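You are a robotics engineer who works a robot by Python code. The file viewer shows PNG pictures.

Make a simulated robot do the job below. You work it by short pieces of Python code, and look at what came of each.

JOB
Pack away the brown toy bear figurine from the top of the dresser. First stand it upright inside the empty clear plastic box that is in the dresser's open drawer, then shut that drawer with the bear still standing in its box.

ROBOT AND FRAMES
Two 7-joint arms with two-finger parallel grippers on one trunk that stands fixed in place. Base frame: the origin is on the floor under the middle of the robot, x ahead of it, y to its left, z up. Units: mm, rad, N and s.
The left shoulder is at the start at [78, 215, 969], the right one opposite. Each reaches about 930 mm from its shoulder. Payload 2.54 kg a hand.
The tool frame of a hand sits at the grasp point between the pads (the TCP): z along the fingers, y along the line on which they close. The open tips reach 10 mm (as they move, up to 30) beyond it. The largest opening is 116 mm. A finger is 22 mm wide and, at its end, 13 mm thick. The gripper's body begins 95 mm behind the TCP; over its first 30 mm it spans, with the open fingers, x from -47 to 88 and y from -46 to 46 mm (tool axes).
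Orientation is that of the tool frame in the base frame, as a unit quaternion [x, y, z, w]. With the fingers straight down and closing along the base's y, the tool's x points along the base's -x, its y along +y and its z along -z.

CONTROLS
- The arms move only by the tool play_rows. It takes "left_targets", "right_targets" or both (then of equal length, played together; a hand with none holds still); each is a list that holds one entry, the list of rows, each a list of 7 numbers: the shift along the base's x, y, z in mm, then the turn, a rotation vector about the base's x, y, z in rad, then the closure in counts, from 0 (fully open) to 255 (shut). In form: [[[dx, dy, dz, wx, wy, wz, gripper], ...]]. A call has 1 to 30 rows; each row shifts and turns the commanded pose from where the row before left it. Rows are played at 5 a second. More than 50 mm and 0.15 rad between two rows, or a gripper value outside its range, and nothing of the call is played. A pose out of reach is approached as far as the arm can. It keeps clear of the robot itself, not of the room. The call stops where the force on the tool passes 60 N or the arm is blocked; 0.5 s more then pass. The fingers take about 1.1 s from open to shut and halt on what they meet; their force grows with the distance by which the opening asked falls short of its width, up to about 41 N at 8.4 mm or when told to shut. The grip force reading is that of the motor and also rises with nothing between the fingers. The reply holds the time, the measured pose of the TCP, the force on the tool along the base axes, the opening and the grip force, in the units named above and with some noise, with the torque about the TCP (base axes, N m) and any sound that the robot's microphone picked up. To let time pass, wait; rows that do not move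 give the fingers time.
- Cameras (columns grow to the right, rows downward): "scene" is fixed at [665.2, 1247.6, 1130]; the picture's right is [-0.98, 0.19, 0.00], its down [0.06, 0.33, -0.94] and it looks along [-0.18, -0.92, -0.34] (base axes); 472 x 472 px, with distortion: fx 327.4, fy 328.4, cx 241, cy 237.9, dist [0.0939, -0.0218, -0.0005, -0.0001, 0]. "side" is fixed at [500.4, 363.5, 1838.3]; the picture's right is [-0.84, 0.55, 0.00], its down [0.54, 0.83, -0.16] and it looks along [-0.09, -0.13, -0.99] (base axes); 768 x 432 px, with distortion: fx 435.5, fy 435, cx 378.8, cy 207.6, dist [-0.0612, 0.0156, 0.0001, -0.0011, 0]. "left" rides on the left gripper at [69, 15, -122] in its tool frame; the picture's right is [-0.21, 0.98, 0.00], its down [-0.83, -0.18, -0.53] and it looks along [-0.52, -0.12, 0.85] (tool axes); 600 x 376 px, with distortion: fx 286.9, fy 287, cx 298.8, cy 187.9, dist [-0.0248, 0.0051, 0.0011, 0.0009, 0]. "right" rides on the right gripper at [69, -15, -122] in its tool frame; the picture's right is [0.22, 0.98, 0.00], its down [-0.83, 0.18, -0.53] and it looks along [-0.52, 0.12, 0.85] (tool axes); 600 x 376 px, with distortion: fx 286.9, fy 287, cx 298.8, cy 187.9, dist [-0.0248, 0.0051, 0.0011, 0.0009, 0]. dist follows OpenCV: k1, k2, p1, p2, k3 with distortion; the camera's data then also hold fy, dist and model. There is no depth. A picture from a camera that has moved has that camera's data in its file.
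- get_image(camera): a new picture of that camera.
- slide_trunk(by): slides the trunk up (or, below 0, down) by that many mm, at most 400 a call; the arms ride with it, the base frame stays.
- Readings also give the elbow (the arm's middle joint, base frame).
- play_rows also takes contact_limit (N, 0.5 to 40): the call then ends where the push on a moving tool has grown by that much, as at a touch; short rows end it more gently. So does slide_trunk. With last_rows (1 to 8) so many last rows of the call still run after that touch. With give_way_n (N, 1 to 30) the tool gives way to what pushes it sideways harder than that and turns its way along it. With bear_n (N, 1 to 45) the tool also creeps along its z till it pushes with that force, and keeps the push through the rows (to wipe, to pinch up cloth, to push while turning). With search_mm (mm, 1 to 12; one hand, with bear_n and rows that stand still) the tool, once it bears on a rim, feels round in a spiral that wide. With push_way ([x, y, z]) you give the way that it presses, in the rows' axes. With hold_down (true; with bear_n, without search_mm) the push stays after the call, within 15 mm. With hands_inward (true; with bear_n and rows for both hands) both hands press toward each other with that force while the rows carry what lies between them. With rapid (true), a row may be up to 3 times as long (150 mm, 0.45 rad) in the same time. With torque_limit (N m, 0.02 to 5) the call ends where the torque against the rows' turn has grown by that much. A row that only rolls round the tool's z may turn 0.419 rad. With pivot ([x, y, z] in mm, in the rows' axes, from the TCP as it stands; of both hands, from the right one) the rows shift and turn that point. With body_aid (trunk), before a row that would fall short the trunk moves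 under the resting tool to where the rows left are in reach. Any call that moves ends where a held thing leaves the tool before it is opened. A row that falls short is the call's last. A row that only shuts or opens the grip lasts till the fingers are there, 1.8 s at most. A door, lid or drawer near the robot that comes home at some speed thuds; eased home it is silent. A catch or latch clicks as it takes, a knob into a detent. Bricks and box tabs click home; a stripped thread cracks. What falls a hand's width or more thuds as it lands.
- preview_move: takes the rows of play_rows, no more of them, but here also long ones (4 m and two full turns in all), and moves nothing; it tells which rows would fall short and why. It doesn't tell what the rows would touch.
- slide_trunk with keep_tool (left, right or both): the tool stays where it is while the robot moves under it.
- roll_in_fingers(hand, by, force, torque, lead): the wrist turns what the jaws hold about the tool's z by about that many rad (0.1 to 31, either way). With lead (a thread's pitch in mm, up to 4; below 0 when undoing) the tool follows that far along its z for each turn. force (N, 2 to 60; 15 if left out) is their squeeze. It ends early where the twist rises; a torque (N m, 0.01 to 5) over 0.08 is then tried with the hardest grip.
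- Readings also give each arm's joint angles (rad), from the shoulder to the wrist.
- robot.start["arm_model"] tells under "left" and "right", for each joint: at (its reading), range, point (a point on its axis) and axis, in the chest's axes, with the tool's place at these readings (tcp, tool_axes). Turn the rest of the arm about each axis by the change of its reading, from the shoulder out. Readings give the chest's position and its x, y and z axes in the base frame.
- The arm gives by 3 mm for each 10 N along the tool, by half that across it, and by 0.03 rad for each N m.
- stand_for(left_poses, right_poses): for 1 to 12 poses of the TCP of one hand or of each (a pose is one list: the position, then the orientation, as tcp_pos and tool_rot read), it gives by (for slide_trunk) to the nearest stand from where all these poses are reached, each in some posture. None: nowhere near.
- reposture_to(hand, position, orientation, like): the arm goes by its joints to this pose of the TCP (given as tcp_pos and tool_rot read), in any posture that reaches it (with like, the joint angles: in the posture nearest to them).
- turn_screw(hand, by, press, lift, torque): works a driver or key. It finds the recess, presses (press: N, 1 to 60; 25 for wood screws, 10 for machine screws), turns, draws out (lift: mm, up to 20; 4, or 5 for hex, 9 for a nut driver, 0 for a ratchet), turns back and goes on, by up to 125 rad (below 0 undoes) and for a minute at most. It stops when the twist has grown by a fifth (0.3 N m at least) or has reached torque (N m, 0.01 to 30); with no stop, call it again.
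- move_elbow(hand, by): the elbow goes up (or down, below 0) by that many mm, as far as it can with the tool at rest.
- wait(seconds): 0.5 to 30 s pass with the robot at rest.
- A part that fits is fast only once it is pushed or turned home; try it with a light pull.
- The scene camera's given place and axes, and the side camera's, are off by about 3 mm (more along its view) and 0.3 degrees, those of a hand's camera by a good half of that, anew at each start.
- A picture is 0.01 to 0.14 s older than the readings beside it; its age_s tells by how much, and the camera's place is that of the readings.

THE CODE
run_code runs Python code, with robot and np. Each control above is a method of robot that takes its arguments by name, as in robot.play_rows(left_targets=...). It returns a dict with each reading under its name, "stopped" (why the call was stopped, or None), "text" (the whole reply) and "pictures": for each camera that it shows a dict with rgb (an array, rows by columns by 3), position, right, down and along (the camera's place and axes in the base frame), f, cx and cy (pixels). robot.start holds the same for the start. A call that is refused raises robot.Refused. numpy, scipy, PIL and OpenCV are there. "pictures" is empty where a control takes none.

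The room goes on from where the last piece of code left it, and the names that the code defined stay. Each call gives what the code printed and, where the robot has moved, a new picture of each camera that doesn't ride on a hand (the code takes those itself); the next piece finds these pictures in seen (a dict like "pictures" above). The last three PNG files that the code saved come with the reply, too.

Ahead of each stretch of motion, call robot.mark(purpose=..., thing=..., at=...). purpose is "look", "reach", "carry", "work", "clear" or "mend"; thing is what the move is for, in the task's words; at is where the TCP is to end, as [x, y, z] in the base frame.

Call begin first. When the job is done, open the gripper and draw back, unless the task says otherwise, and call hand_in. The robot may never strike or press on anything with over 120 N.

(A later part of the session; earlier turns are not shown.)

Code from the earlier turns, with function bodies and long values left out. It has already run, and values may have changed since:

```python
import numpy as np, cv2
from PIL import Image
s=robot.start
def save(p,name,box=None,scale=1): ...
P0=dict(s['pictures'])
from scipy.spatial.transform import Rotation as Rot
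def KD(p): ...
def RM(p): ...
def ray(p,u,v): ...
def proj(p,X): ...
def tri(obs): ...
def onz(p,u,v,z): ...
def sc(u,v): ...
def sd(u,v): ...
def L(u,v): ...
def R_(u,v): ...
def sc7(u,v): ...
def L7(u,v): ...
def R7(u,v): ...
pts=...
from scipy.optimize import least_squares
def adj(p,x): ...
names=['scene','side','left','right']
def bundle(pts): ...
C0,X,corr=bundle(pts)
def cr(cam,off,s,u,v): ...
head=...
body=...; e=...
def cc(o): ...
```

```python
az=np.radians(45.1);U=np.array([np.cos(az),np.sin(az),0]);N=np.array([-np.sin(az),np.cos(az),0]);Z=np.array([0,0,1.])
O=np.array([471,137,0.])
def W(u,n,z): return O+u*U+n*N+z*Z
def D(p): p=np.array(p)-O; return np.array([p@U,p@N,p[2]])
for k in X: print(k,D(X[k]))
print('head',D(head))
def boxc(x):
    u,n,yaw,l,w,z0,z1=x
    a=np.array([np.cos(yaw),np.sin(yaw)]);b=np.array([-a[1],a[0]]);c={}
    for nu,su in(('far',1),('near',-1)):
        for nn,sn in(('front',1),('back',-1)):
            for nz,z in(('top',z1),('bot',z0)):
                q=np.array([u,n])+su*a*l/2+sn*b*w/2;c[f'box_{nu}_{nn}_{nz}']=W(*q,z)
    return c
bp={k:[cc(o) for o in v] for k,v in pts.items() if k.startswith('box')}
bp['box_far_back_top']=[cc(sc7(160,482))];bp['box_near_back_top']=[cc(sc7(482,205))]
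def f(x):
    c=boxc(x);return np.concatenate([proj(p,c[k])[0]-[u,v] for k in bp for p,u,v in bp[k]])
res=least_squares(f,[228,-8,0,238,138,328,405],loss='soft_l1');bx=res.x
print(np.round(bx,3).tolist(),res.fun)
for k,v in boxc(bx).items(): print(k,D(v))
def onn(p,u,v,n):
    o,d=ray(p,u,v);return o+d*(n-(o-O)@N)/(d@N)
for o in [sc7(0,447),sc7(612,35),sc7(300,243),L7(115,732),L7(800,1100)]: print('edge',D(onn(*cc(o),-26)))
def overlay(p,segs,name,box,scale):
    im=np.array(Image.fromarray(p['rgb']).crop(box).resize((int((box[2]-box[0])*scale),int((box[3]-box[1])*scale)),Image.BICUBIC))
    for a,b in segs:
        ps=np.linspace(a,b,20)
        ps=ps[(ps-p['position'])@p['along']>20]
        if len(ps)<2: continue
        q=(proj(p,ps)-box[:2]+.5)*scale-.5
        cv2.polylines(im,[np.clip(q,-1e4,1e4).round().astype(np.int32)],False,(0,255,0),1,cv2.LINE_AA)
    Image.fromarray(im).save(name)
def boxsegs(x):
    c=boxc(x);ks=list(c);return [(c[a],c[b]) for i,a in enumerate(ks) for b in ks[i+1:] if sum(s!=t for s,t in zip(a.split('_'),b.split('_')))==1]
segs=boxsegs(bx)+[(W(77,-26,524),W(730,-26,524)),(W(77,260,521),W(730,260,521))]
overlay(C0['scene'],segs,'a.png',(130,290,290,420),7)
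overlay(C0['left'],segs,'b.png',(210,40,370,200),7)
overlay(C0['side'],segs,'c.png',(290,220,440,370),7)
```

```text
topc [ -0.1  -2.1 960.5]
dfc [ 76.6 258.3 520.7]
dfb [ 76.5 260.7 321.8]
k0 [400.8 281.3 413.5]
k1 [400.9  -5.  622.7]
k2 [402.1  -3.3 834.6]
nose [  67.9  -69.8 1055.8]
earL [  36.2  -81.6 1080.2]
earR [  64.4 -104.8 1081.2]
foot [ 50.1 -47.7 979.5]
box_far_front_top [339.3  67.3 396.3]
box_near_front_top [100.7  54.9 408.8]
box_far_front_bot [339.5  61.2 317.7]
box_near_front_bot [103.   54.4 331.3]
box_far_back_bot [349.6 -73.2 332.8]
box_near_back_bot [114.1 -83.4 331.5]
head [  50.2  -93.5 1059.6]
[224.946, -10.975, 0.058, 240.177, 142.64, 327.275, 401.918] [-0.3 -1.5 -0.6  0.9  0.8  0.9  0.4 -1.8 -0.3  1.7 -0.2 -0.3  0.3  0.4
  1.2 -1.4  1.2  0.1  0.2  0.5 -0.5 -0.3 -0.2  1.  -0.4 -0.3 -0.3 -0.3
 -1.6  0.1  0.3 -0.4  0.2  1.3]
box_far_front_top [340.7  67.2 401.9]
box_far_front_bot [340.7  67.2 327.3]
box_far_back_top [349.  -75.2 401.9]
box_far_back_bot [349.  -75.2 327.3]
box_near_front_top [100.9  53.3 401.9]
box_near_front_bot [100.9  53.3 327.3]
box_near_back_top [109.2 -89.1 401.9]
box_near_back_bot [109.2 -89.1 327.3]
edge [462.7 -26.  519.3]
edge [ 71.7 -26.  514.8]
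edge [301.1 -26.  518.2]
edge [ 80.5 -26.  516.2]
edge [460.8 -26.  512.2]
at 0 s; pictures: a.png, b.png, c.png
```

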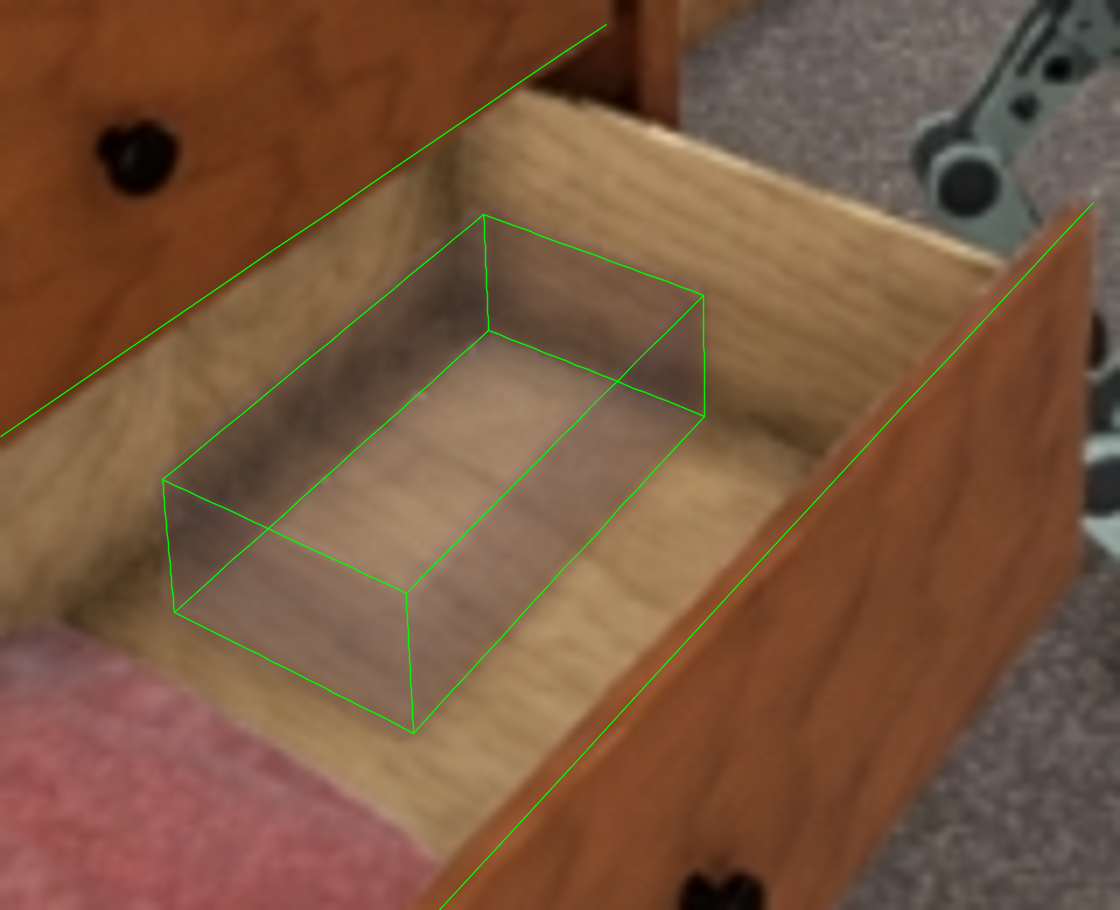

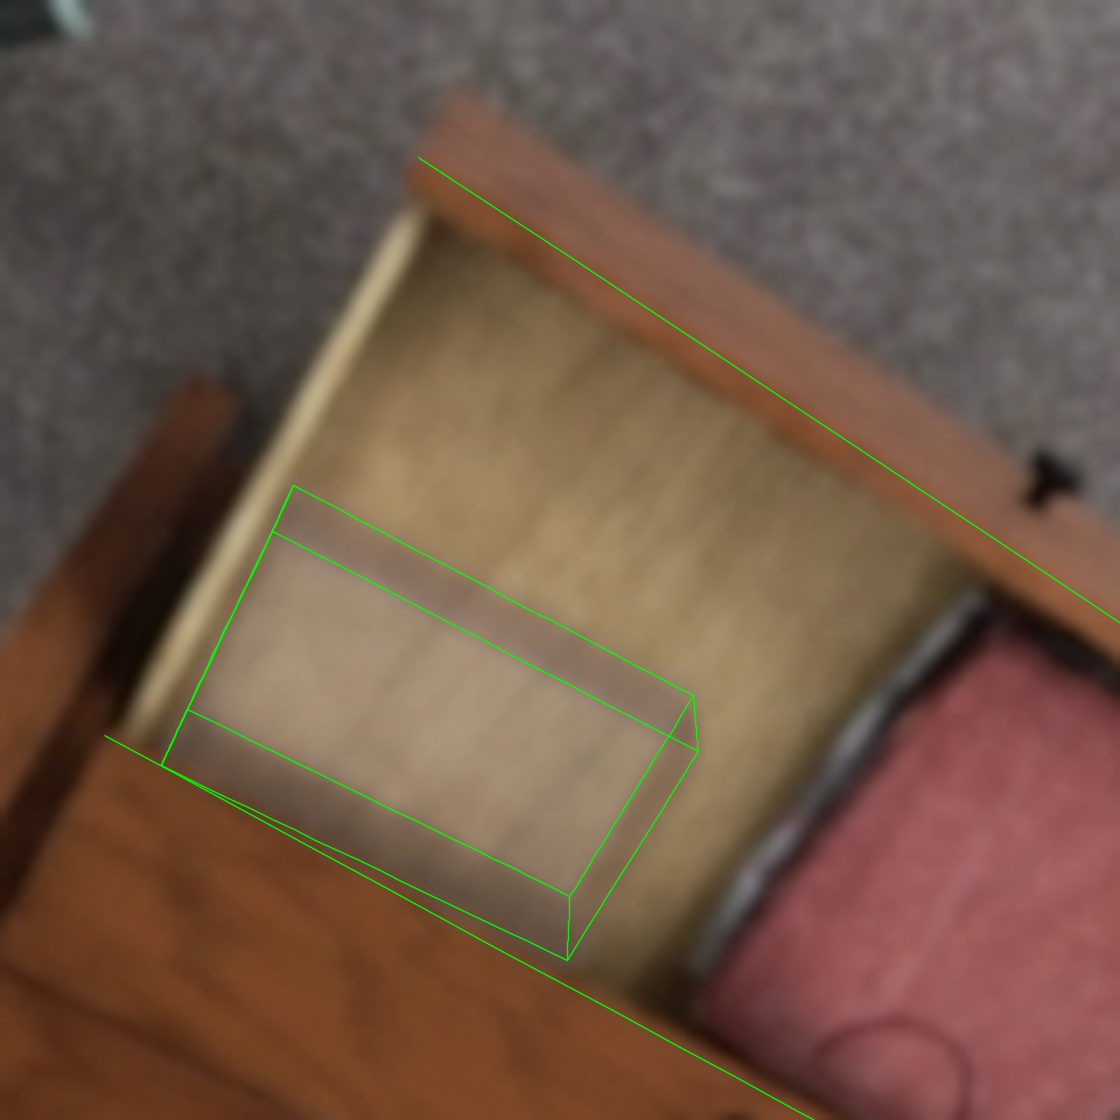

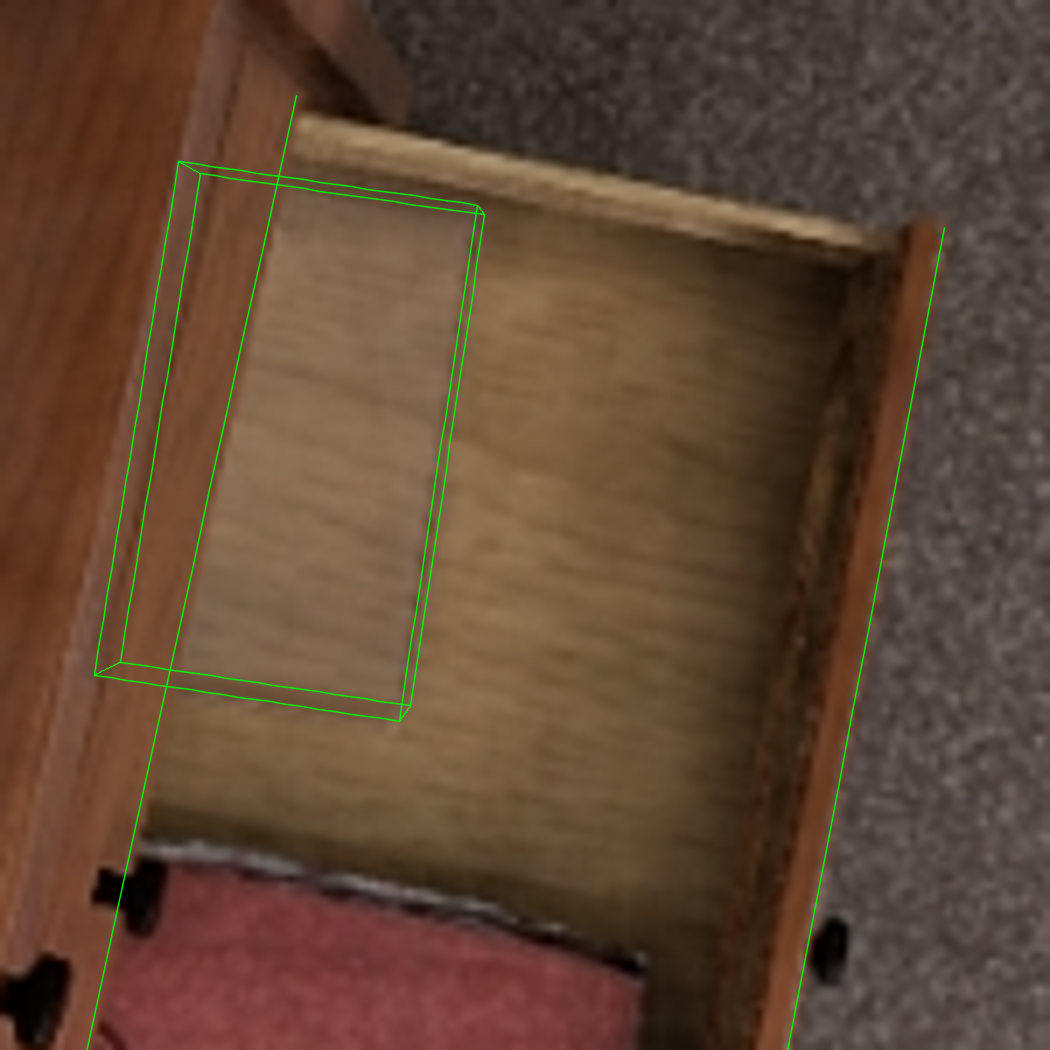

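```python
from scipy.spatial.transform import Slerp
from scipy.interpolate import CubicSpline,PchipInterpolator
def ori(psi,th):
    psi,th=np.radians([psi,th])
    z=np.array([np.sin(th)*np.cos(psi),np.sin(th)*np.sin(psi),-np.cos(th)]);y=np.array([-np.sin(psi),np.cos(psi),0])
    return Rot.from_matrix(np.c_[np.cross(y,z),y,z])
cmd=[np.array(s['left_tcp_pos']),Rot.from_quat(s['left_tool_rot'])]
def torows(poses,start=None):
    p,r=start or cmd;rows=[]
    for q,o,g in poses:
        rows.append([*map(float,q-p),*map(float,(o*r.inv()).as_rotvec()),int(round(g))]);p,r=q,o
    return rows
TH=45
Rg=ori(-83,TH);zg=Rg.as_matrix()[:,2];Rp=ori(-44.9,TH)
way=[(head-90*zg,Rg,70),(head,Rg,70),(head+[0,0,35],Rg,70),(W(120,120,1090),ori(-60,TH),70),(W(230,100,700),Rp,70),(W(240,40,540),Rp,70),(W(240,-10,426),Rp,70),(W(240,120,570),Rp,70),(W(280,310,570),Rp,70),(W(300,290,480),Rp,70),(W(300,-15,480),Rp,70)]
print(robot.preview_move(left_targets=[torows(way)])['text'])
print(robot.stand_for(left_poses=[[*map(float,p),*map(float,o.as_quat())] for p,o,g in way])['text'])
```

```text
left hand would fall short: row 1, 2, 3, 4, 5, 6, 7, 8, 9, 10, 11 (row 1: the arm would meet the robot's body; short by 392.0 mm and 1.553 rad; another posture of the arm reaches the last pose; with body_aid the robot looks for a place from which the rows are in reach)
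by: 0.0
at 0 s; pictures: scene, side
```

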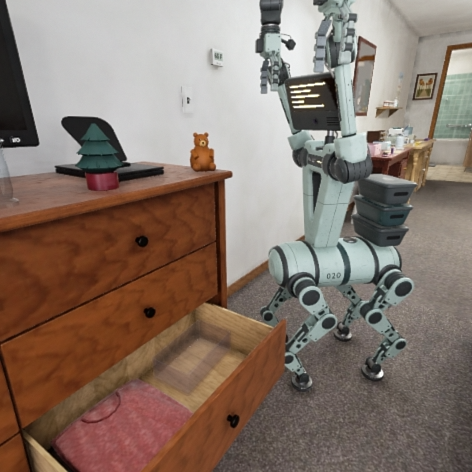

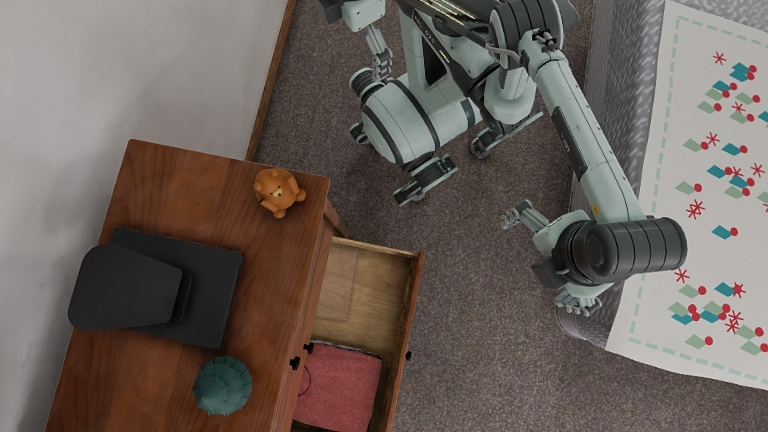

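```python
AM=s['arm_model'];CH=np.array(s['chest position'])
def fk(q,h='left',ch=None):
    m=AM[h];R=np.eye(3);t=np.zeros(3);ps=[]
    for i in range(7):
        p=np.array(m['point'][i]);a=np.array(m['axis'][i]);a=a/np.linalg.norm(a)
        ps.append(R@p+t)
        Ri=Rot.from_rotvec(a*(q[i]-m['at'][i])).as_matrix()
        t=R@(p-Ri@p)+t;R=R@Ri
    ch=CH if ch is None else ch
    return R@np.array(m['tcp'])+t+ch,Rot.from_matrix(R@np.array(m['tool_axes']).T),np.array(ps)+ch
def ik(p,o,q0,h='left',w=1.0,ch=None,elb=None):
    rg=np.array(AM[h]['range'])
    def f(q):
        a,b,ps=fk(q,h,ch)
        return np.r_[a-p,300*(b*o.inv()).as_rotvec(),w*(q-q0),(0.02*(ps[3]-elb) if elb is not None else [])]
    r=least_squares(f,np.clip(q0,rg[:,0]+1e-3,rg[:,1]-1e-3),bounds=(rg[:,0],rg[:,1]))
    return r.x,np.linalg.norm(r.fun[:6])
q0=np.array(s['left_joint angles']);print(fk(q0)[0],fk(q0)[2])
rng=np.random.default_rng(0);rg=np.array(AM['left']['range'])
for name,(p,o,g) in [('pre',way[0]),('place',way[6])]:
    print(name);out=[]
    for i in range(25):
        qi=q0 if i==0 else rng.uniform(rg[:,0],rg[:,1])
        q,e=ik(p,o,qi)
        if e<1: out.append((np.round(q,2).tolist(),fk(q)[2][3]))
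    for o_ in sorted(out,key=lambda a:a[0]): print(*o_)
```

```text
[ 305.5  462.1 1237.5] [[  77.9  149.4  968.7]
 [  77.9  213.8  968.7]
 [ 100.1  204.2 1070.8]
 [ 159.5  200.5 1309.4]
 [ 206.5  277.5 1373.4]
 [ 305.3  461.7 1472.5]
 [ 305.3  461.7 1417.5]]
pre
[-1.09, 2.31, 1.77, 1.27, 2.35, -1.63, -0.7] [ 298.7  458.2 1088.7]
[-0.81, 2.32, 1.3, 1.27, -0.53, 1.51, 2.29] [ 264.4  456.7 1139.3]
[-0.77, 2.33, 1.23, 1.27, -0.49, 1.49, 2.26] [ 259.5  454.8 1147.1]
[-0.59, 2.4, 0.91, 1.27, 2.86, -1.44, -1.02] [ 237.7  438.9 1184.7]
[-0.41, 2.57, 0.49, 1.27, 0.05, 1.41, 1.9] [ 214.1  396.5 1235.1]
[1.61, 0.57, -0.48, 1.27, -1.33, 2.01, 2.66] [376.4 395.  999.5]
[1.61, 0.57, -0.48, 1.27, 1.81, -2.01, -0.48] [376.3 395.1 999.5]
[1.61, 0.57, -0.48, 1.27, 1.81, -2.01, -0.48] [376.3 395.1 999.5]
[1.64, 0.6, -0.55, 1.27, 1.86, -1.97, -0.49] [ 370.5  403.5 1004.9]
[2.57, -0.28, 2.27, 1.27, -1.81, -2.01, -1.93] [ 273.7  132.3 1247.8]
[2.57, -0.28, 2.27, 1.27, -1.81, -2.01, -1.93] [ 273.7  132.3 1247.8]
[2.57, -0.28, 2.27, 1.27, 1.33, 2.01, 1.21] [ 273.8  132.3 1247.7]
[2.69, 0.62, -2.55, 1.27, -0.03, 1.41, 1.96] [ 219.   409.2 1223.3]
[2.7, -0.13, 2.57, 1.27, -2.05, -1.82, -1.85] [ 242.3  178.2 1276.3]
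[2.7, -0.13, 2.57, 1.27, 1.09, 1.82, 1.29] [ 242.4  178.2 1276.2]
[2.7, 0.62, -2.57, 1.27, -0.02, 1.41, 1.95] [ 218.2  407.2 1225.2]
place
[0.34, 0.39, -0.01, 1.02, -2.02, 1.03, 1.88] [206.1 345.7 670.3]
[0.34, 0.39, -0.01, 1.02, -2.01, 1.03, 1.88] [206.  346.1 670.4]
[0.5, -0.01, 0.77, 1.02, -2.69, 1.34, 1.55] [259.1 225.2 668.8]
[0.58, -0.08, 0.96, 1.02, -2.86, 1.38, 1.45] [280.1 203.9 682.5]
[0.59, 0.77, -0.99, 1.02, 1.94, -0.58, -1.24] [233.6 446.6 757.8]
[0.59, 0.77, -0.98, 1.02, -1.21, 0.59, 1.91] [232.9 445.9 756.6]
[0.6, 0.78, -1.0, 1.02, -1.19, 0.58, 1.9] [234.1 447.  758.7]
[0.72, 0.82, -1.25, 1.02, 2.19, -0.5, -1.32] [249.1 455.6 781.4]
[0.97, -0.16, 1.76, 1.02, 2.76, 1.36, 1.04] [363.8 178.1 769. ]
[1.1, 0.8, -2.02, 1.02, 0.08, 0.38, 1.22] [303.2 451.7 844.2]
[1.16, 0.78, -2.15, 1.02, -2.86, -0.38, -2.04] [313.1 446.8 853.3]
[1.16, 0.78, -2.15, 1.02, -2.86, -0.38, -2.04] [313.1 446.8 853.3]
[1.19, 0.76, -2.23, 1.02, 0.41, 0.4, 1.02] [320.  442.5 859.4]
[1.22, 0.74, -2.3, 1.02, 0.52, 0.41, 0.95] [325.7 438.6 864.1]
[1.29, 0.68, -2.49, 1.02, 0.8, 0.46, 0.8] [341.8 425.2 876.1]
[1.32, 0.08, 2.57, 1.02, -1.05, -1.08, -2.45] [410.6 251.1 864.7]
[1.32, 0.08, 2.57, 1.02, 2.09, 1.08, 0.69] [410.6 251.1 864.6]
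[1.32, 0.08, 2.57, 1.02, 2.09, 1.08, 0.69] [410.6 251.1 864.6]
[1.32, 0.08, 2.57, 1.02, 2.09, 1.08, 0.69] [410.6 251.1 864.6]
at 0 s; pictures: none, as the robot has not moved
```

```python
def pv(way,start=None): return robot.preview_move(left_targets=[torows(way,start)])['text']
for psi in [-45,-65,-83,-100]:
    for th in [35,45,55,65]:
        Rg=ori(psi,th);zg=Rg.as_matrix()[:,2]
        print(psi,th,pv([(np.array([480,400,1170.]),ori(psi*.6,th*.7),70),(head-90*zg,Rg,70),(head,Rg,70)]))
```

```text
-45 35 left hand would fall short: row 2, 3 (row 2: the arm would meet the robot's body; short by 197.0 mm and 0.279 rad; another posture of the arm reaches the last pose; with body_aid the robot looks for a place from which the rows are in reach)
-45 45 left hand would fall short: row 2, 3 (row 2: the arm would meet the robot's body; short by 201.0 mm and 0.314 rad; another posture of the arm reaches the last pose; with body_aid the robot looks for a place from which the rows are in reach)
-45 55 left hand would fall short: row 1, 2, 3 (row 1: the arm would meet the robot's body; short by 148.0 mm and 0.611 rad; another posture of the arm reaches the last pose; with body_aid the robot looks for a place from which the rows are in reach)
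-45 65 left hand would fall short: row 1, 2, 3 (row 1: the arm would meet the robot's body; short by 156.0 mm and 0.716 rad; another posture of the arm reaches the last pose; with body_aid the robot looks for a place from which the rows are in reach)
-65 35 left hand would fall short: row 2, 3 (row 2: the arm would meet the robot's body; short by 93.0 mm and 0.175 rad; another posture of the arm reaches the last pose; with body_aid the robot looks for a place from which the rows are in reach)
-65 45 left hand would fall short: row 2, 3 (row 2: the arm would meet the robot's body; short by 67.0 mm and 0.14 rad; another posture of the arm reaches the last pose; with body_aid the robot looks for a place from which the rows are in reach)
-65 55 left hand would fall short: row 3 (row 3: the arm would meet the robot's body; short by 84.0 mm and 0.0 rad; another posture of the arm reaches the last pose; with body_aid the robot looks for a place from which the rows are in reach)
-65 65 every row is in reach
-83 35 left hand would fall short: row 3 (row 3: the arm would meet the other arm; short by 28.0 mm and 0.0 rad; another posture of the arm reaches the last pose; with body_aid the robot looks for a place from which the rows are in reach)
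-83 45 every row is in reach
-83 55 every row is in reach
-83 65 left hand would fall short: row 3 (row 3: the arm would meet the other arm; short by 14.0 mm and 0.0 rad; another posture of the arm reaches the last pose; with body_aid the robot looks for a place from which the rows are in reach)
-100 35 left hand would fall short: row 3 (row 3: the arm would meet the other arm; short by 72.0 mm and 0.0 rad; another posture of the arm reaches the last pose; with body_aid the robot looks for a place from which the rows are in reach)
-100 45 left hand would fall short: row 2, 3 (row 2: joint 3, 6 at its end (1 is at the shoulder); short by 22.0 mm and 0.07 rad; another posture of the arm reaches the last pose; with body_aid the robot looks for a place from which the rows are in reach)
-100 55 left hand would fall short: row 2, 3 (row 2: joint 3, 6 at its end (1 is at the shoulder); short by 38.0 mm and 0.122 rad; another posture of the arm reaches the last pose; with body_aid the robot looks for a place from which the rows are in reach)
-100 65 left hand would fall short: row 2, 3 (row 2: joint 3, 6 at its end (1 is at the shoulder); short by 51.0 mm and 0.175 rad; another posture of the arm reaches the last pose; with body_aid the robot looks for a place from which the rows are in reach)
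at 0 s; pictures: scene, side
```

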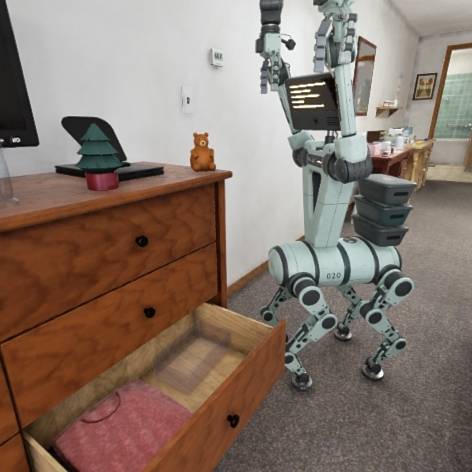

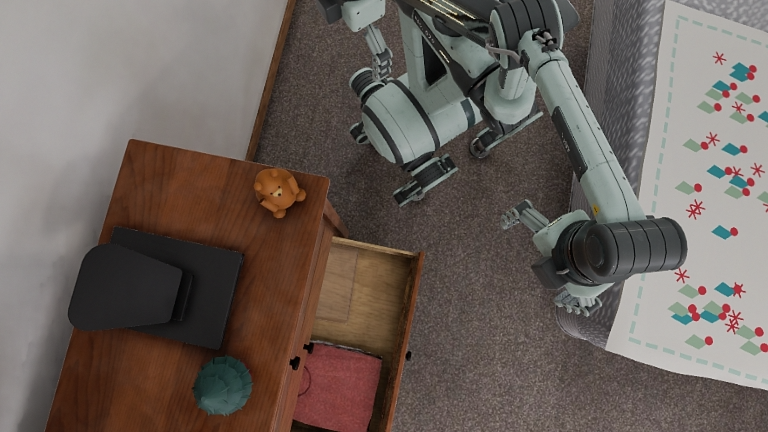

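```python
for TH in [45,50]:
    Rg=ori(-83,TH);zg=Rg.as_matrix()[:,2];Rp=ori(-44.9,TH)
    way=[(np.array([480,400,1170.]),ori(-50,TH*.7),70),(head-90*zg,Rg,70),(head,Rg,70),(head+[0,5,35],Rg,70),(W(170,90,1100),ori(-65,TH),70),(W(230,100,700),Rp,70),(W(240,40,540),Rp,70),(W(240,-10,426),Rp,70),(W(240,120,570),Rp,70),(W(280,310,570),Rp,70),(W(300,290,480),Rp,70),(W(300,-15,480),Rp,70)]
    print(pv(way))
p,o,g=way[1]
for like in [[1.9,.8,-1,1.27,-1,1.7,2.6],[2.3,0.9,-1.6,1.27,-0.6,1.55,2.3],[1.7,.7,-.7,1.27,1.9,-1.9,-.5]]:
    q,e=ik(p,o,np.array(like));print(np.round(q,2).tolist(),e)
    for t in np.linspace(0,1,7):
        a,b,ps=fk(q0+(q-q0)*t);print('  ',a,b.as_matrix()[:,2],ps[3])
```

```text
every row is in reach
every row is in reach
[1.79, 0.83, -0.99, 1.32, -0.94, 1.68, 2.52] 0.0007742551029408559
   [ 305.5  462.1 1237.5] [ 0.  0. -1.] [ 159.5  200.5 1309.4]
   [ 152.   559.3 1209.5] [-0.3 -0.  -0.9] [ 212.3  255.3 1289.8]
   [   8.4  525.3 1258.5] [-0.7 -0.2 -0.7] [ 257.3  304.5 1255.9]
   [ -15.1  393.9 1361.1] [-0.7 -0.6 -0.4] [ 292.7  348.2 1210.9]
   [ 126.2  243.4 1424.3] [-0.4 -0.9 -0.2] [ 317.   387.8 1157.1]
   [ 366.9  155.6 1350.5] [-0.1 -0.9 -0.3] [ 326.9  424.7 1096.9]
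   [ 564.3  175.  1117.4] [ 0.1 -0.8 -0.6] [ 318.6  460.  1034.8]
[2.19, 0.89, -1.65, 1.32, -0.59, 1.49, 2.32] 0.0006056124118729516
   [ 305.5  462.1 1237.5] [ 0.  0. -1.] [ 159.5  200.5 1309.4]
   [ 111.1  567.1 1219.5] [-0.2  0.  -1. ] [ 188.4  258.8 1298.3]
   [ -71.8  505.3 1265.4] [-0.5 -0.2 -0.8] [ 213.8  309.3 1277.4]
   [-107.7  328.7 1366.5] [-0.6 -0.5 -0.6] [ 237.4  353.3 1248. ]
   [  57.9  154.7 1433.9] [-0.4 -0.8 -0.4] [ 258.1  394.  1209.4]
   [ 342.    92.1 1361.1] [-0.1 -0.9 -0.4] [ 271.2  434.2 1160.9]
   [ 564.3  175.  1117.4] [ 0.1 -0.8 -0.6] [ 269.3  474.2 1104.6]
[1.62, 0.71, -0.63, 1.32, 1.99, -1.84, -0.53] 0.0009574123128075245
   [ 305.5  462.1 1237.5] [ 0.  0. -1.] [ 159.5  200.5 1309.4]
   [ 299.2  679.4 1225.5] [ 0.1  0.5 -0.8] [ 223.1  248.4 1285.9]
   [ 183.9  808.8 1348.6] [-0.2  1.  -0.3] [ 277.4  292.  1246.2]
   [ 125.3  718.6 1571.2] [-0.4  0.7  0.6] [ 319.5  331.3 1193.9]
   [ 276.1  448.4 1676.7] [-0.  -0.2  1. ] [ 347.4  367.  1132.4]
   [ 510.1  212.6 1478.7] [ 0.5 -0.8  0.3] [ 358.6  400.2 1065.4]
   [ 564.3  175.  1117.4] [ 0.1 -0.8 -0.6] [350.8 431.9 997.9]
at 0 s; pictures: scene, side
```

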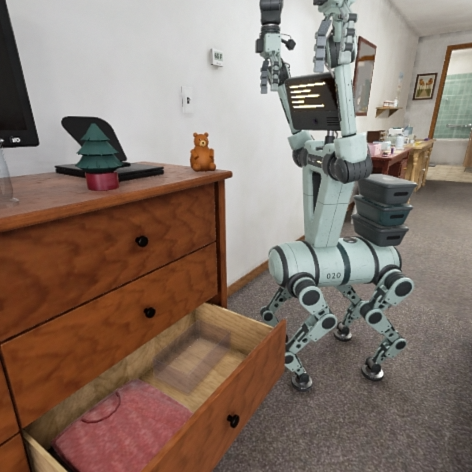

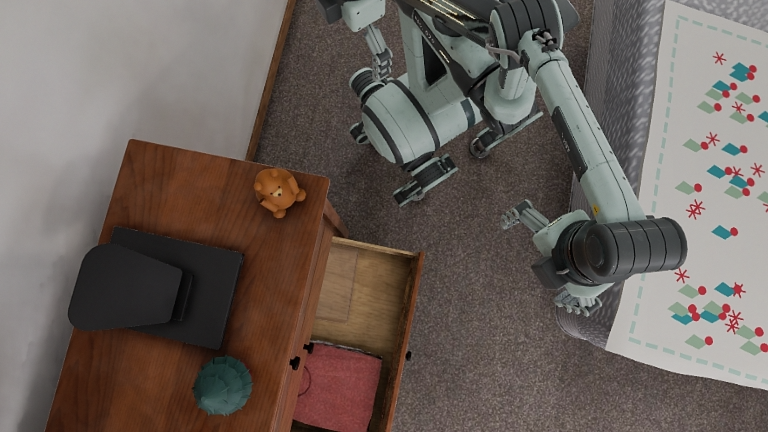

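```python
TH=48
Rg=ori(-83,TH);zg=Rg.as_matrix()[:,2];Rp=ori(-44.9,TH)
def path(way,n,g0,start=None,ease=(.25,.3),pchip=False):
    p,r=start or cmd
    Ps=np.array([p]+[w[0] for w in way]);Rs=Rot.concatenate([r]+[w[1] for w in way]);Gs=[g0]+[w[2] for w in way]
    d=np.r_[0,np.cumsum(np.linalg.norm(np.diff(Ps,axis=0),axis=1))]
    if pchip:
        B=np.array([U,N,Z]);f_=PchipInterpolator(d,Ps@B.T);sp=lambda t:f_(t)@B
    else: sp=CubicSpline(d,Ps,bc_type='natural')
    sl=Slerp(d,Rs)
    t=(np.arange(n)+.5)/n;v=np.minimum(1,np.minimum(t/max(ease[0],1e-6),(1-t)/max(ease[1],1e-6)))
    ss=np.minimum(np.cumsum(v)/v.sum()*d[-1],d[-1])
    return [(sp(a),sl(a),np.interp(a,d,Gs)) for a in ss]
def show(r):
    print(r['text']);print('tcp in dresser frame',D(r['left_tcp_pos']),'elbow',D(r['left_elbow']))
def play(poses,**kw):
    r=robot.play_rows(left_targets=[torows(poses)],**kw)
    if r['stopped'] is None: cmd[:]=[poses[-1][0],poses[-1][1]]
    else: cmd[:]=[np.array(r['left_tcp_pos']),Rot.from_quat(r['left_tool_rot'])]
    show(r);return r
pre=head-85*zg
ps=path([(np.array([480,400,1190.]),ori(-50,TH*.7),35),(pre,Rg,70)],16,0)
rows=np.array(torows(ps));print(np.linalg.norm(rows[:,:3],axis=1),np.linalg.norm(rows[:,3:6],axis=1).max())
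print(pv(ps+[(head,Rg,70),(head+[0,5,35],Rg,70)]))
```

```text
[ 5.2 15.7 25.9 35.6 39.3 37.4 35.8 35.4 36.4 38.1 40.  38.9 31.  22.3
 13.4  4.5] 0.2094313178789702
every row is in reach
at 0 s; pictures: scene, side
```

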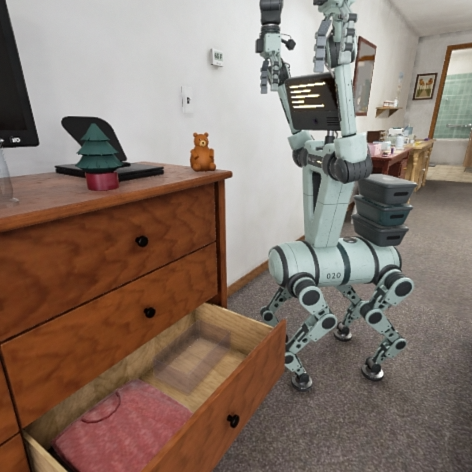

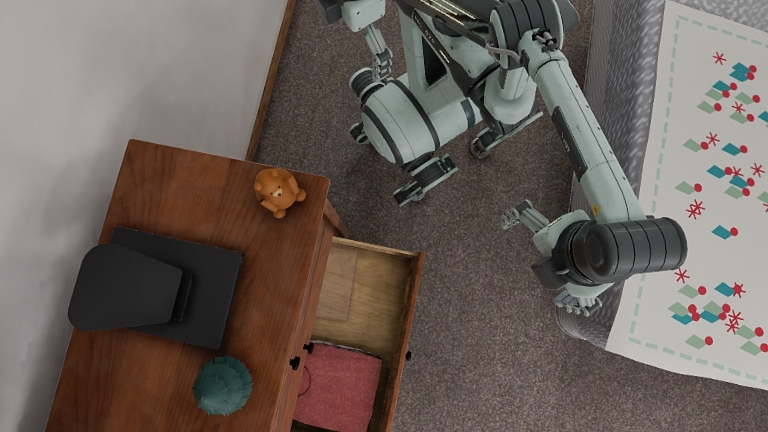

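```python
ps=path([(np.array([480,400,1190.]),ori(-50,TH*.7),35),(pre,Rg,70)],22,0,ease=(.18,.27))
rows=np.array(torows(ps));print(np.linalg.norm(rows[:,3:6],axis=1).max())
t=pv(ps+[(head,Rg,70)]);print(t)
if t.startswith('every'):
    robot.mark(purpose='reach',thing='brown toy bear figurine',at=head.tolist())
    r=play(ps)
    P1=robot.get_image(camera='left')['pictures']['left']
    save(P1,'a.png',None,2);print(proj(P1,head),proj(P1,X['nose']),proj(P1,X['earL']),proj(P1,X['earR']))
```

```text
0.14253395489978346
every row is in reach
time: 4.8
left_tcp_pos: [565.5, 168.5, 1115.6]
left_tool_rot: [0.605, 0.683, -0.271, 0.305]
left_wrist_force: [1.1, -0.5, -1.2]
left_ft_torque: [0.0, 0.02, 0.01]
left_opening: 84.6
left_finger_force: 0.0
left_joint angles: [2.667, -0.164, 2.505, 1.314, 1.182, 1.854, 1.236]
left_elbow: [250.7, 170.0, 1271.7]
right_tcp_pos: [329.7, 42.7, 1216.0]
right_tool_rot: [0.0, 1.0, 0.0, 0.0]
right_wrist_force: [-0.4, 0.1, -0.1]
right_ft_torque: [0.04, 0.02, -0.01]
right_opening: 116.1
right_finger_force: 0.1
right_joint angles: [2.742, 0.113, -1.71, 1.143, -0.459, 2.009, -1.93]
right_elbow: [218.9, -234.5, 1290.9]
left joints allow a turn about the tool's z of: [4.189, -1.396]
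trunk travel left (down, up): [-205.0, 84.0]
chest position: [48.0, -1.2, 969.0]
chest axes: [[1.0, 0.0, -0.0001], [0.0, 1.0, 0.0], [0.0001, 0.0, 1.0]]
tcp in dresser frame [  89.   -44.7 1115.6] elbow [-132.1  179.3 1271.7]
[[299.5 120.6]] [[291.   97.8]] [[279.4 151.6]] [[329.  143.3]]
at 5 s; pictures: scene, side, a.png
```

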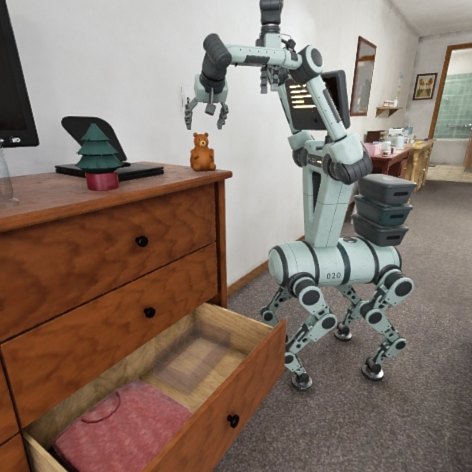

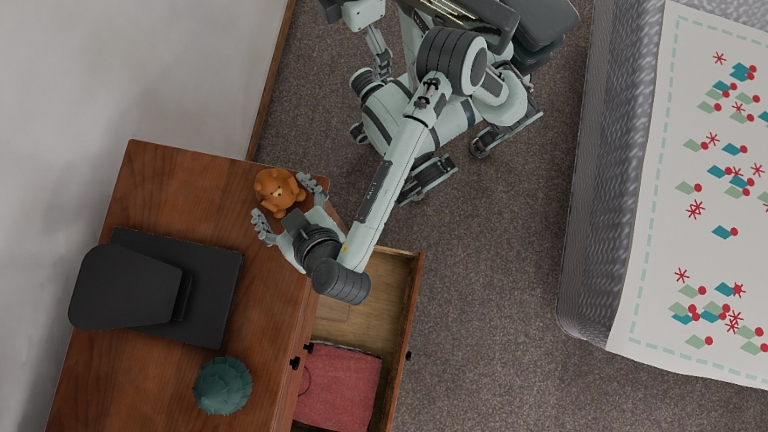

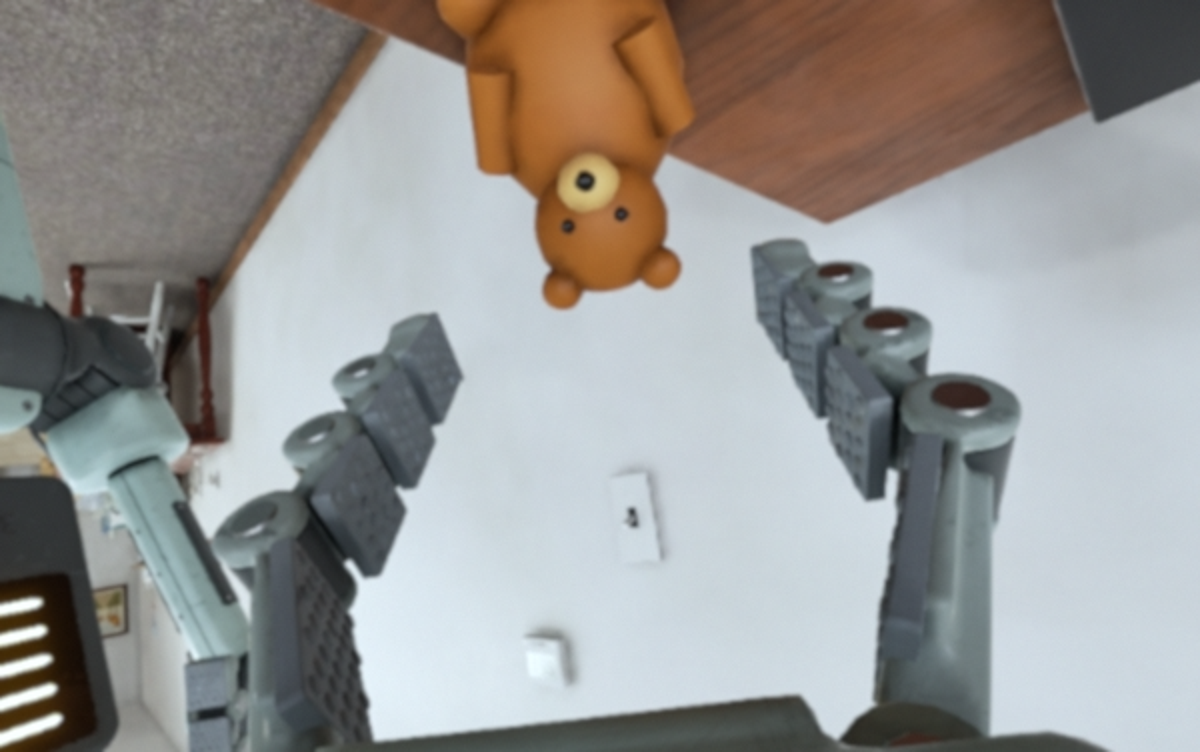

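```python
print(P1['age_s'],P1['position'])
P1=robot.get_image(camera='left')['pictures']['left'];print(P1['age_s'],P1['position'])
tp=np.array(r['left_tcp_pos']);tR=Rot.from_quat(r['left_tool_rot']).as_matrix()
def tool(x,y,z): return tp+tR@np.array([x,y,z])
def fsegs(op,z=10):
    o=[]
    for sy in(-1,1):
        y=sy*op/2
        o+=[(tool(11,y,-30),tool(11,y,z)),(tool(-11,y,-30),tool(-11,y,z)),(tool(11,y,z),tool(-11,y,z)),(tool(11,y,0),tool(-11,y,0))]
    return o
def cross(p,a=3): return [(p-a*e,p+a*e) for e in np.eye(3)]
segs=fsegs(84.6)+cross(head)+cross(X['nose'])+cross(X['earL'])+cross(X['earR'])
overlay(P1,segs,'a.png',(150,0,470,300),4)
def fixed(n,p): return adj(p,corr[names.index(n)])
overlay(fixed('scene',seen['scene']),segs,'b.png',(170,80,250,185),10)
overlay(fixed('side',seen['side']),segs,'c.png',(235,155,345,265),10)
```

```text
0.027 [ 563.1  306.3 1145.1]
0.027 [ 563.1  306.3 1145.1]
at 5 s; pictures: a.png, b.png, c.png
```

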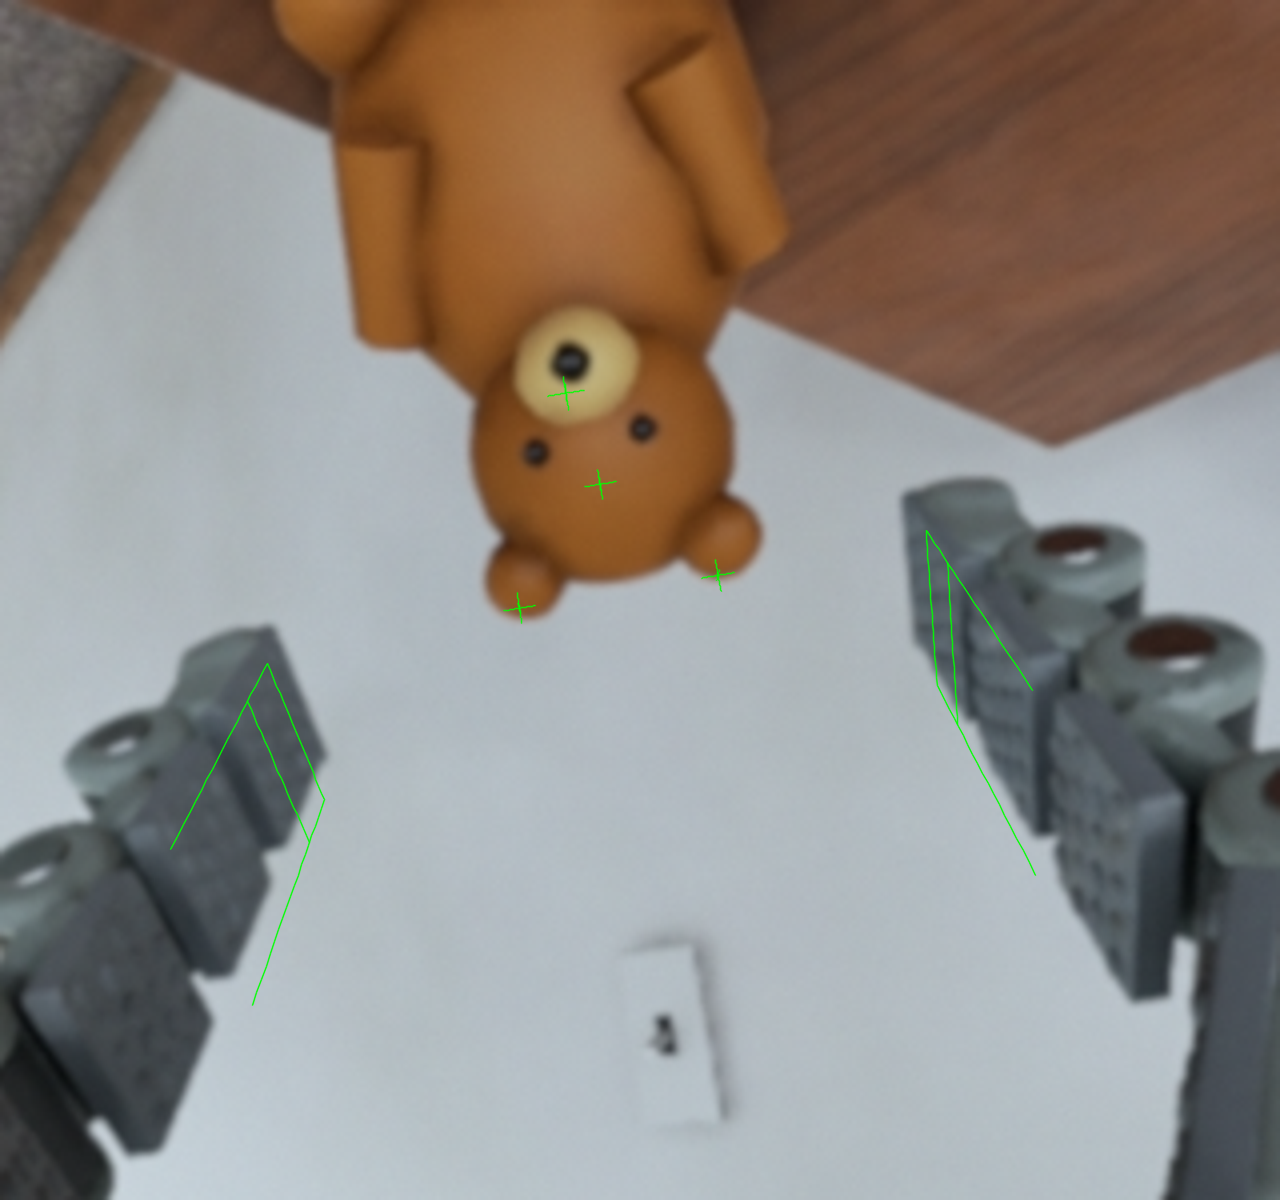

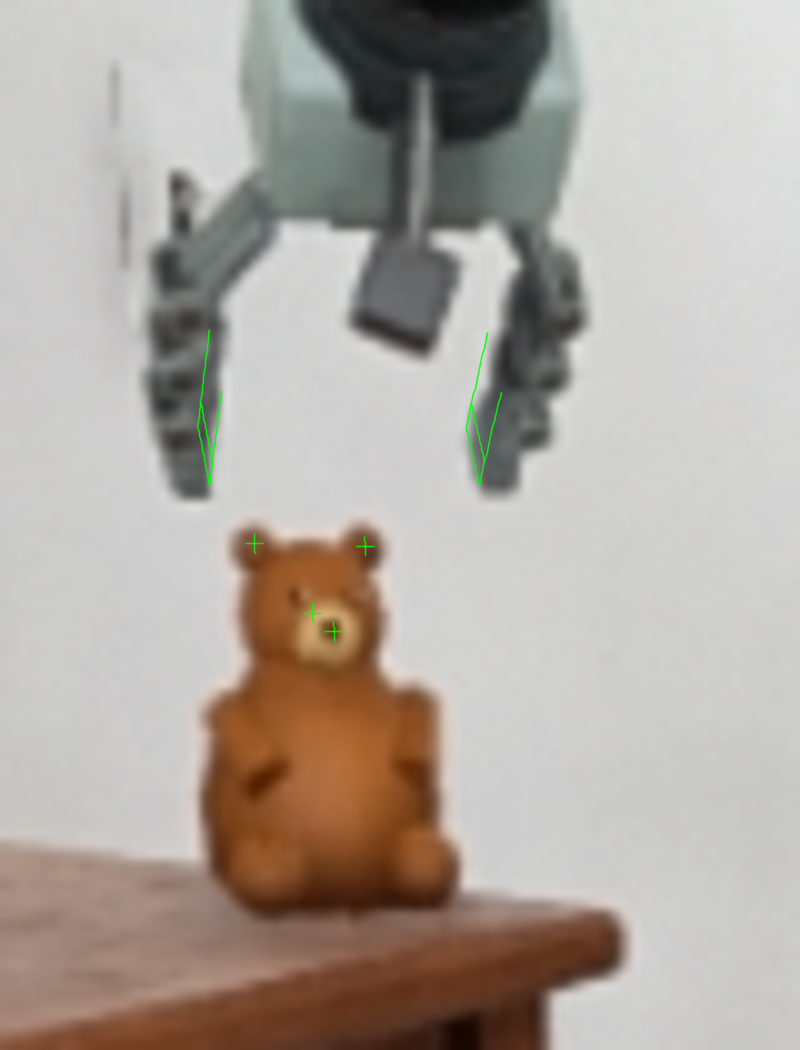

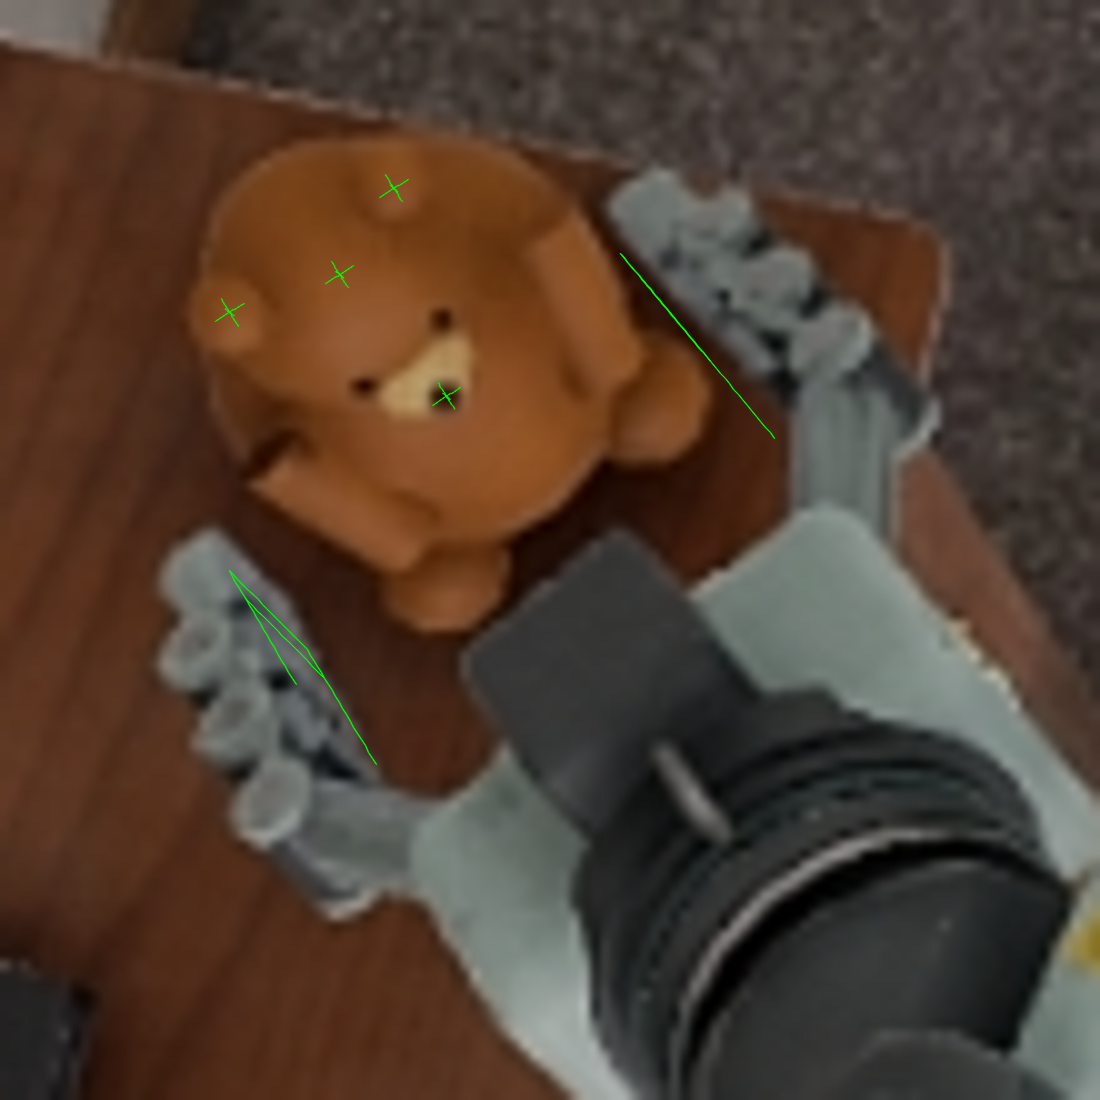

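```python
S1=dict(seen)
camof={id(P0[n]):n for n in names};camof[id(P1)]='left';camof[id(S1['scene'])]='scene';camof[id(S1['side'])]='side'
def adjc(p,x):  # correction in the camera's own axes
    q=dict(p);M=RM(p);R=Rot.from_rotvec(M.T@x[3:]).as_matrix()
    q['position']=p['position']+M.T@x[:3]
    for a in ['right','down','along']: q[a]=R@p[a]
    return q
w4=lambda u,v:cr(P1,(150,0),4,u,v)
pts2={k:list(v) for k,v in pts.items() if not k.startswith('box')}
pts2['nose']=[cr(P0['scene'],(180,120),16,368,367),cr(P0['side'],(240,155),12,473,476),cr(P0['right'],(260,170),8,555,838),w4(570,362)]
pts2['earL']=[cr(P0['scene'],(180,120),16,420,236),cr(P0['side'],(240,155),12,412,220),cr(P0['right'],(260,170),8,390,860),w4(524,580)]
pts2['earR']=[cr(P0['scene'],(180,120),16,244,236),cr(P0['side'],(240,155),12,212,378),cr(P0['right'],(260,170),8,370,1008),w4(723,537)]
pts2['head']=[cr(P0['scene'],(180,120),16,341,340),cr(P0['right'],(260,170),8,378,841),w4(603,452)]
known=[((11,-42.3),[w4(273,626),cr(S1['scene'],(170,80),10,483,492)]),((-11,-42.3),[w4(327,757),cr(S1['side'],(235,155),10,605,206)]),
       ((11,42.3),[w4(903,495),cr(S1['scene'],(170,80),10,212,498)]),((-11,42.3),[w4(912,638),cr(S1['side'],(235,155),10,213,526)])]
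known=[(tp.copy(),tR.copy(),a,b) for a,b in known]
def bundle2(pts):
    keys=list(pts);X0=np.array([tri(pts[k])[0] for k in keys])
    def f(x):
        cache={}
        def cam(p):
            if id(p) not in cache:
                i=names.index(camof[id(p)]);cache[id(p)]=adjc(p,x[6*i:6*i+6])
            return cache[id(p)]
        X=x[25:].reshape(-1,3);r=[]
        for i,k in enumerate(keys):
            for p,u,v in pts[k]: r+=list((proj(cam(p),X[i])[0]-[u,v])/0.6)
        for t_,R_2,(a,b),obs in known:
            for p,u,v in obs: r+=list((proj(cam(p),t_+R_2@np.array([a,b,x[24]]))[0]-[u,v])/0.8)
        for i,n in enumerate(names):
            w=1 if i<2 else .6
            r+=list(x[6*i:6*i+3]/(3*w))+list(x[6*i+3:6*i+6]/(0.005*w))
        return np.array(r)
    res=least_squares(f,np.r_[np.zeros(24),18,X0.ravel()],loss='soft_l1',x_scale=np.r_[np.tile([1,1,1,.001,.001,.001],4),np.ones(X0.size+1)]);x=res.x
    print('rms',np.sqrt(np.mean(res.fun**2)),'tip',x[24])
    return dict(zip(keys,x[25:].reshape(-1,3))),x[:24].reshape(4,6)
X2,corr2=bundle2(pts2)
print(corr2*[1,1,1,57.3,57.3,57.3])
for k in X2: print(k,X2[k],D(X2[k]))
def fx(n,p): return adjc(p,corr2[names.index(n)])
```

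```text
rms 0.5982777797077312 tip 19.645002092407175
[[ 2.2 -0.2 -0.7 -0.2  0.3  0.1]
 [ 0.1  1.4  0.7 -0.   0.  -0. ]
 [ 1.1  1.   1.1  0.1  0.   0. ]
 [-0.4  0.7  4.7 -0.1 -0.   0.1]]
topc [474.7 136.8 956.6] [  2.5  -2.8 956.6]
dfc [344.2 375.3 517. ] [ 79.3 258.1 517. ]
dfb [342.2 377.7 318. ] [ 79.6 261.1 318. ]
k0 [556.8 621.6 410.5] [403.8 281.3 410.5]
k1 [759.9 419.3 620. ] [403.9  -5.4 620. ]
k2 [759.2 421.1 832.5] [404.7  -3.6 832.5]
nose [ 570.8  138.5 1053.5] [  71.5  -69.6 1053.5]
earL [ 557.  105. 1076.] [  38.1  -83.5 1076. ]
earR [ 593.7  110.1 1076.1] [  67.5 -105.9 1076.1]
foot [542.6 140.2 975.8] [ 52.8 -48.5 975.8]
head [ 575.2  107.8 1055.4] [  52.9  -94.4 1055.4]
at 5 s; pictures: none, as the robot has not moved
```

```python
head=X2['head'];Rg=ori(-82.5,TH);zg=Rg.as_matrix()[:,2]
G=head-9*zg
ps=path([(G,Rg,85)],8,70,ease=(.3,.5))
t=pv(ps+[(G+[0,5,35],Rg,70)]);print(t)
if t.startswith('every'):
    robot.mark(purpose='reach',thing='brown toy bear figurine',at=G.tolist())
    r=play(ps+[(G,Rg,166)])
    P2=robot.get_image(camera='left')['pictures']['left']
    save(P2,'a.png',None,2);print(proj(fx('left',P2),[head,X2['nose'],X2['earL'],X2['earR']])*2+.5)
```

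```text
every row is in reach
time: 8.1
left_tcp_pos: [574.5, 114.9, 1061.0]
left_tool_rot: [0.602, 0.686, -0.271, 0.305]
left_wrist_force: [0.0, -1.1, 0.8]
left_ft_torque: [-0.04, -0.17, -0.03]
left_opening: 48.7
left_finger_force: 40.4
left_joint angles: [2.642, -0.283, 2.564, 1.461, 1.267, 1.738, 1.176]
left_elbow: [255.9, 127.7, 1260.3]
right_tcp_pos: [329.6, 42.7, 1216.1]
right_tool_rot: [0.0, 1.0, 0.0, 0.0]
right_wrist_force: [0.2, 0.0, 0.7]
right_ft_torque: [-0.04, 0.0, 0.0]
right_opening: 116.1
right_finger_force: 0.0
right_joint angles: [2.742, 0.113, -1.71, 1.143, -0.459, 2.009, -1.93]
right_elbow: [218.9, -234.5, 1290.9]
left joints allow a turn about the tool's z of: [4.189, -0.524]
trunk travel left (down, up): [-205.0, 84.0]
chest position: [47.9, -1.2, 969.1]
chest axes: [[1.0, 0.0, 0.0], [0.0, 1.0, 0.0], [0.0, 0.0, 1.0]]
tcp in dresser frame [  57.4  -88.9 1061. ] elbow [-158.4  145.8 1260.3]
[[592.9 331.8]
 [566.7 289.2]
 [536.  422.7]
 [678.9 397.5]]
at 8 s; pictures: scene, side, a.png
```

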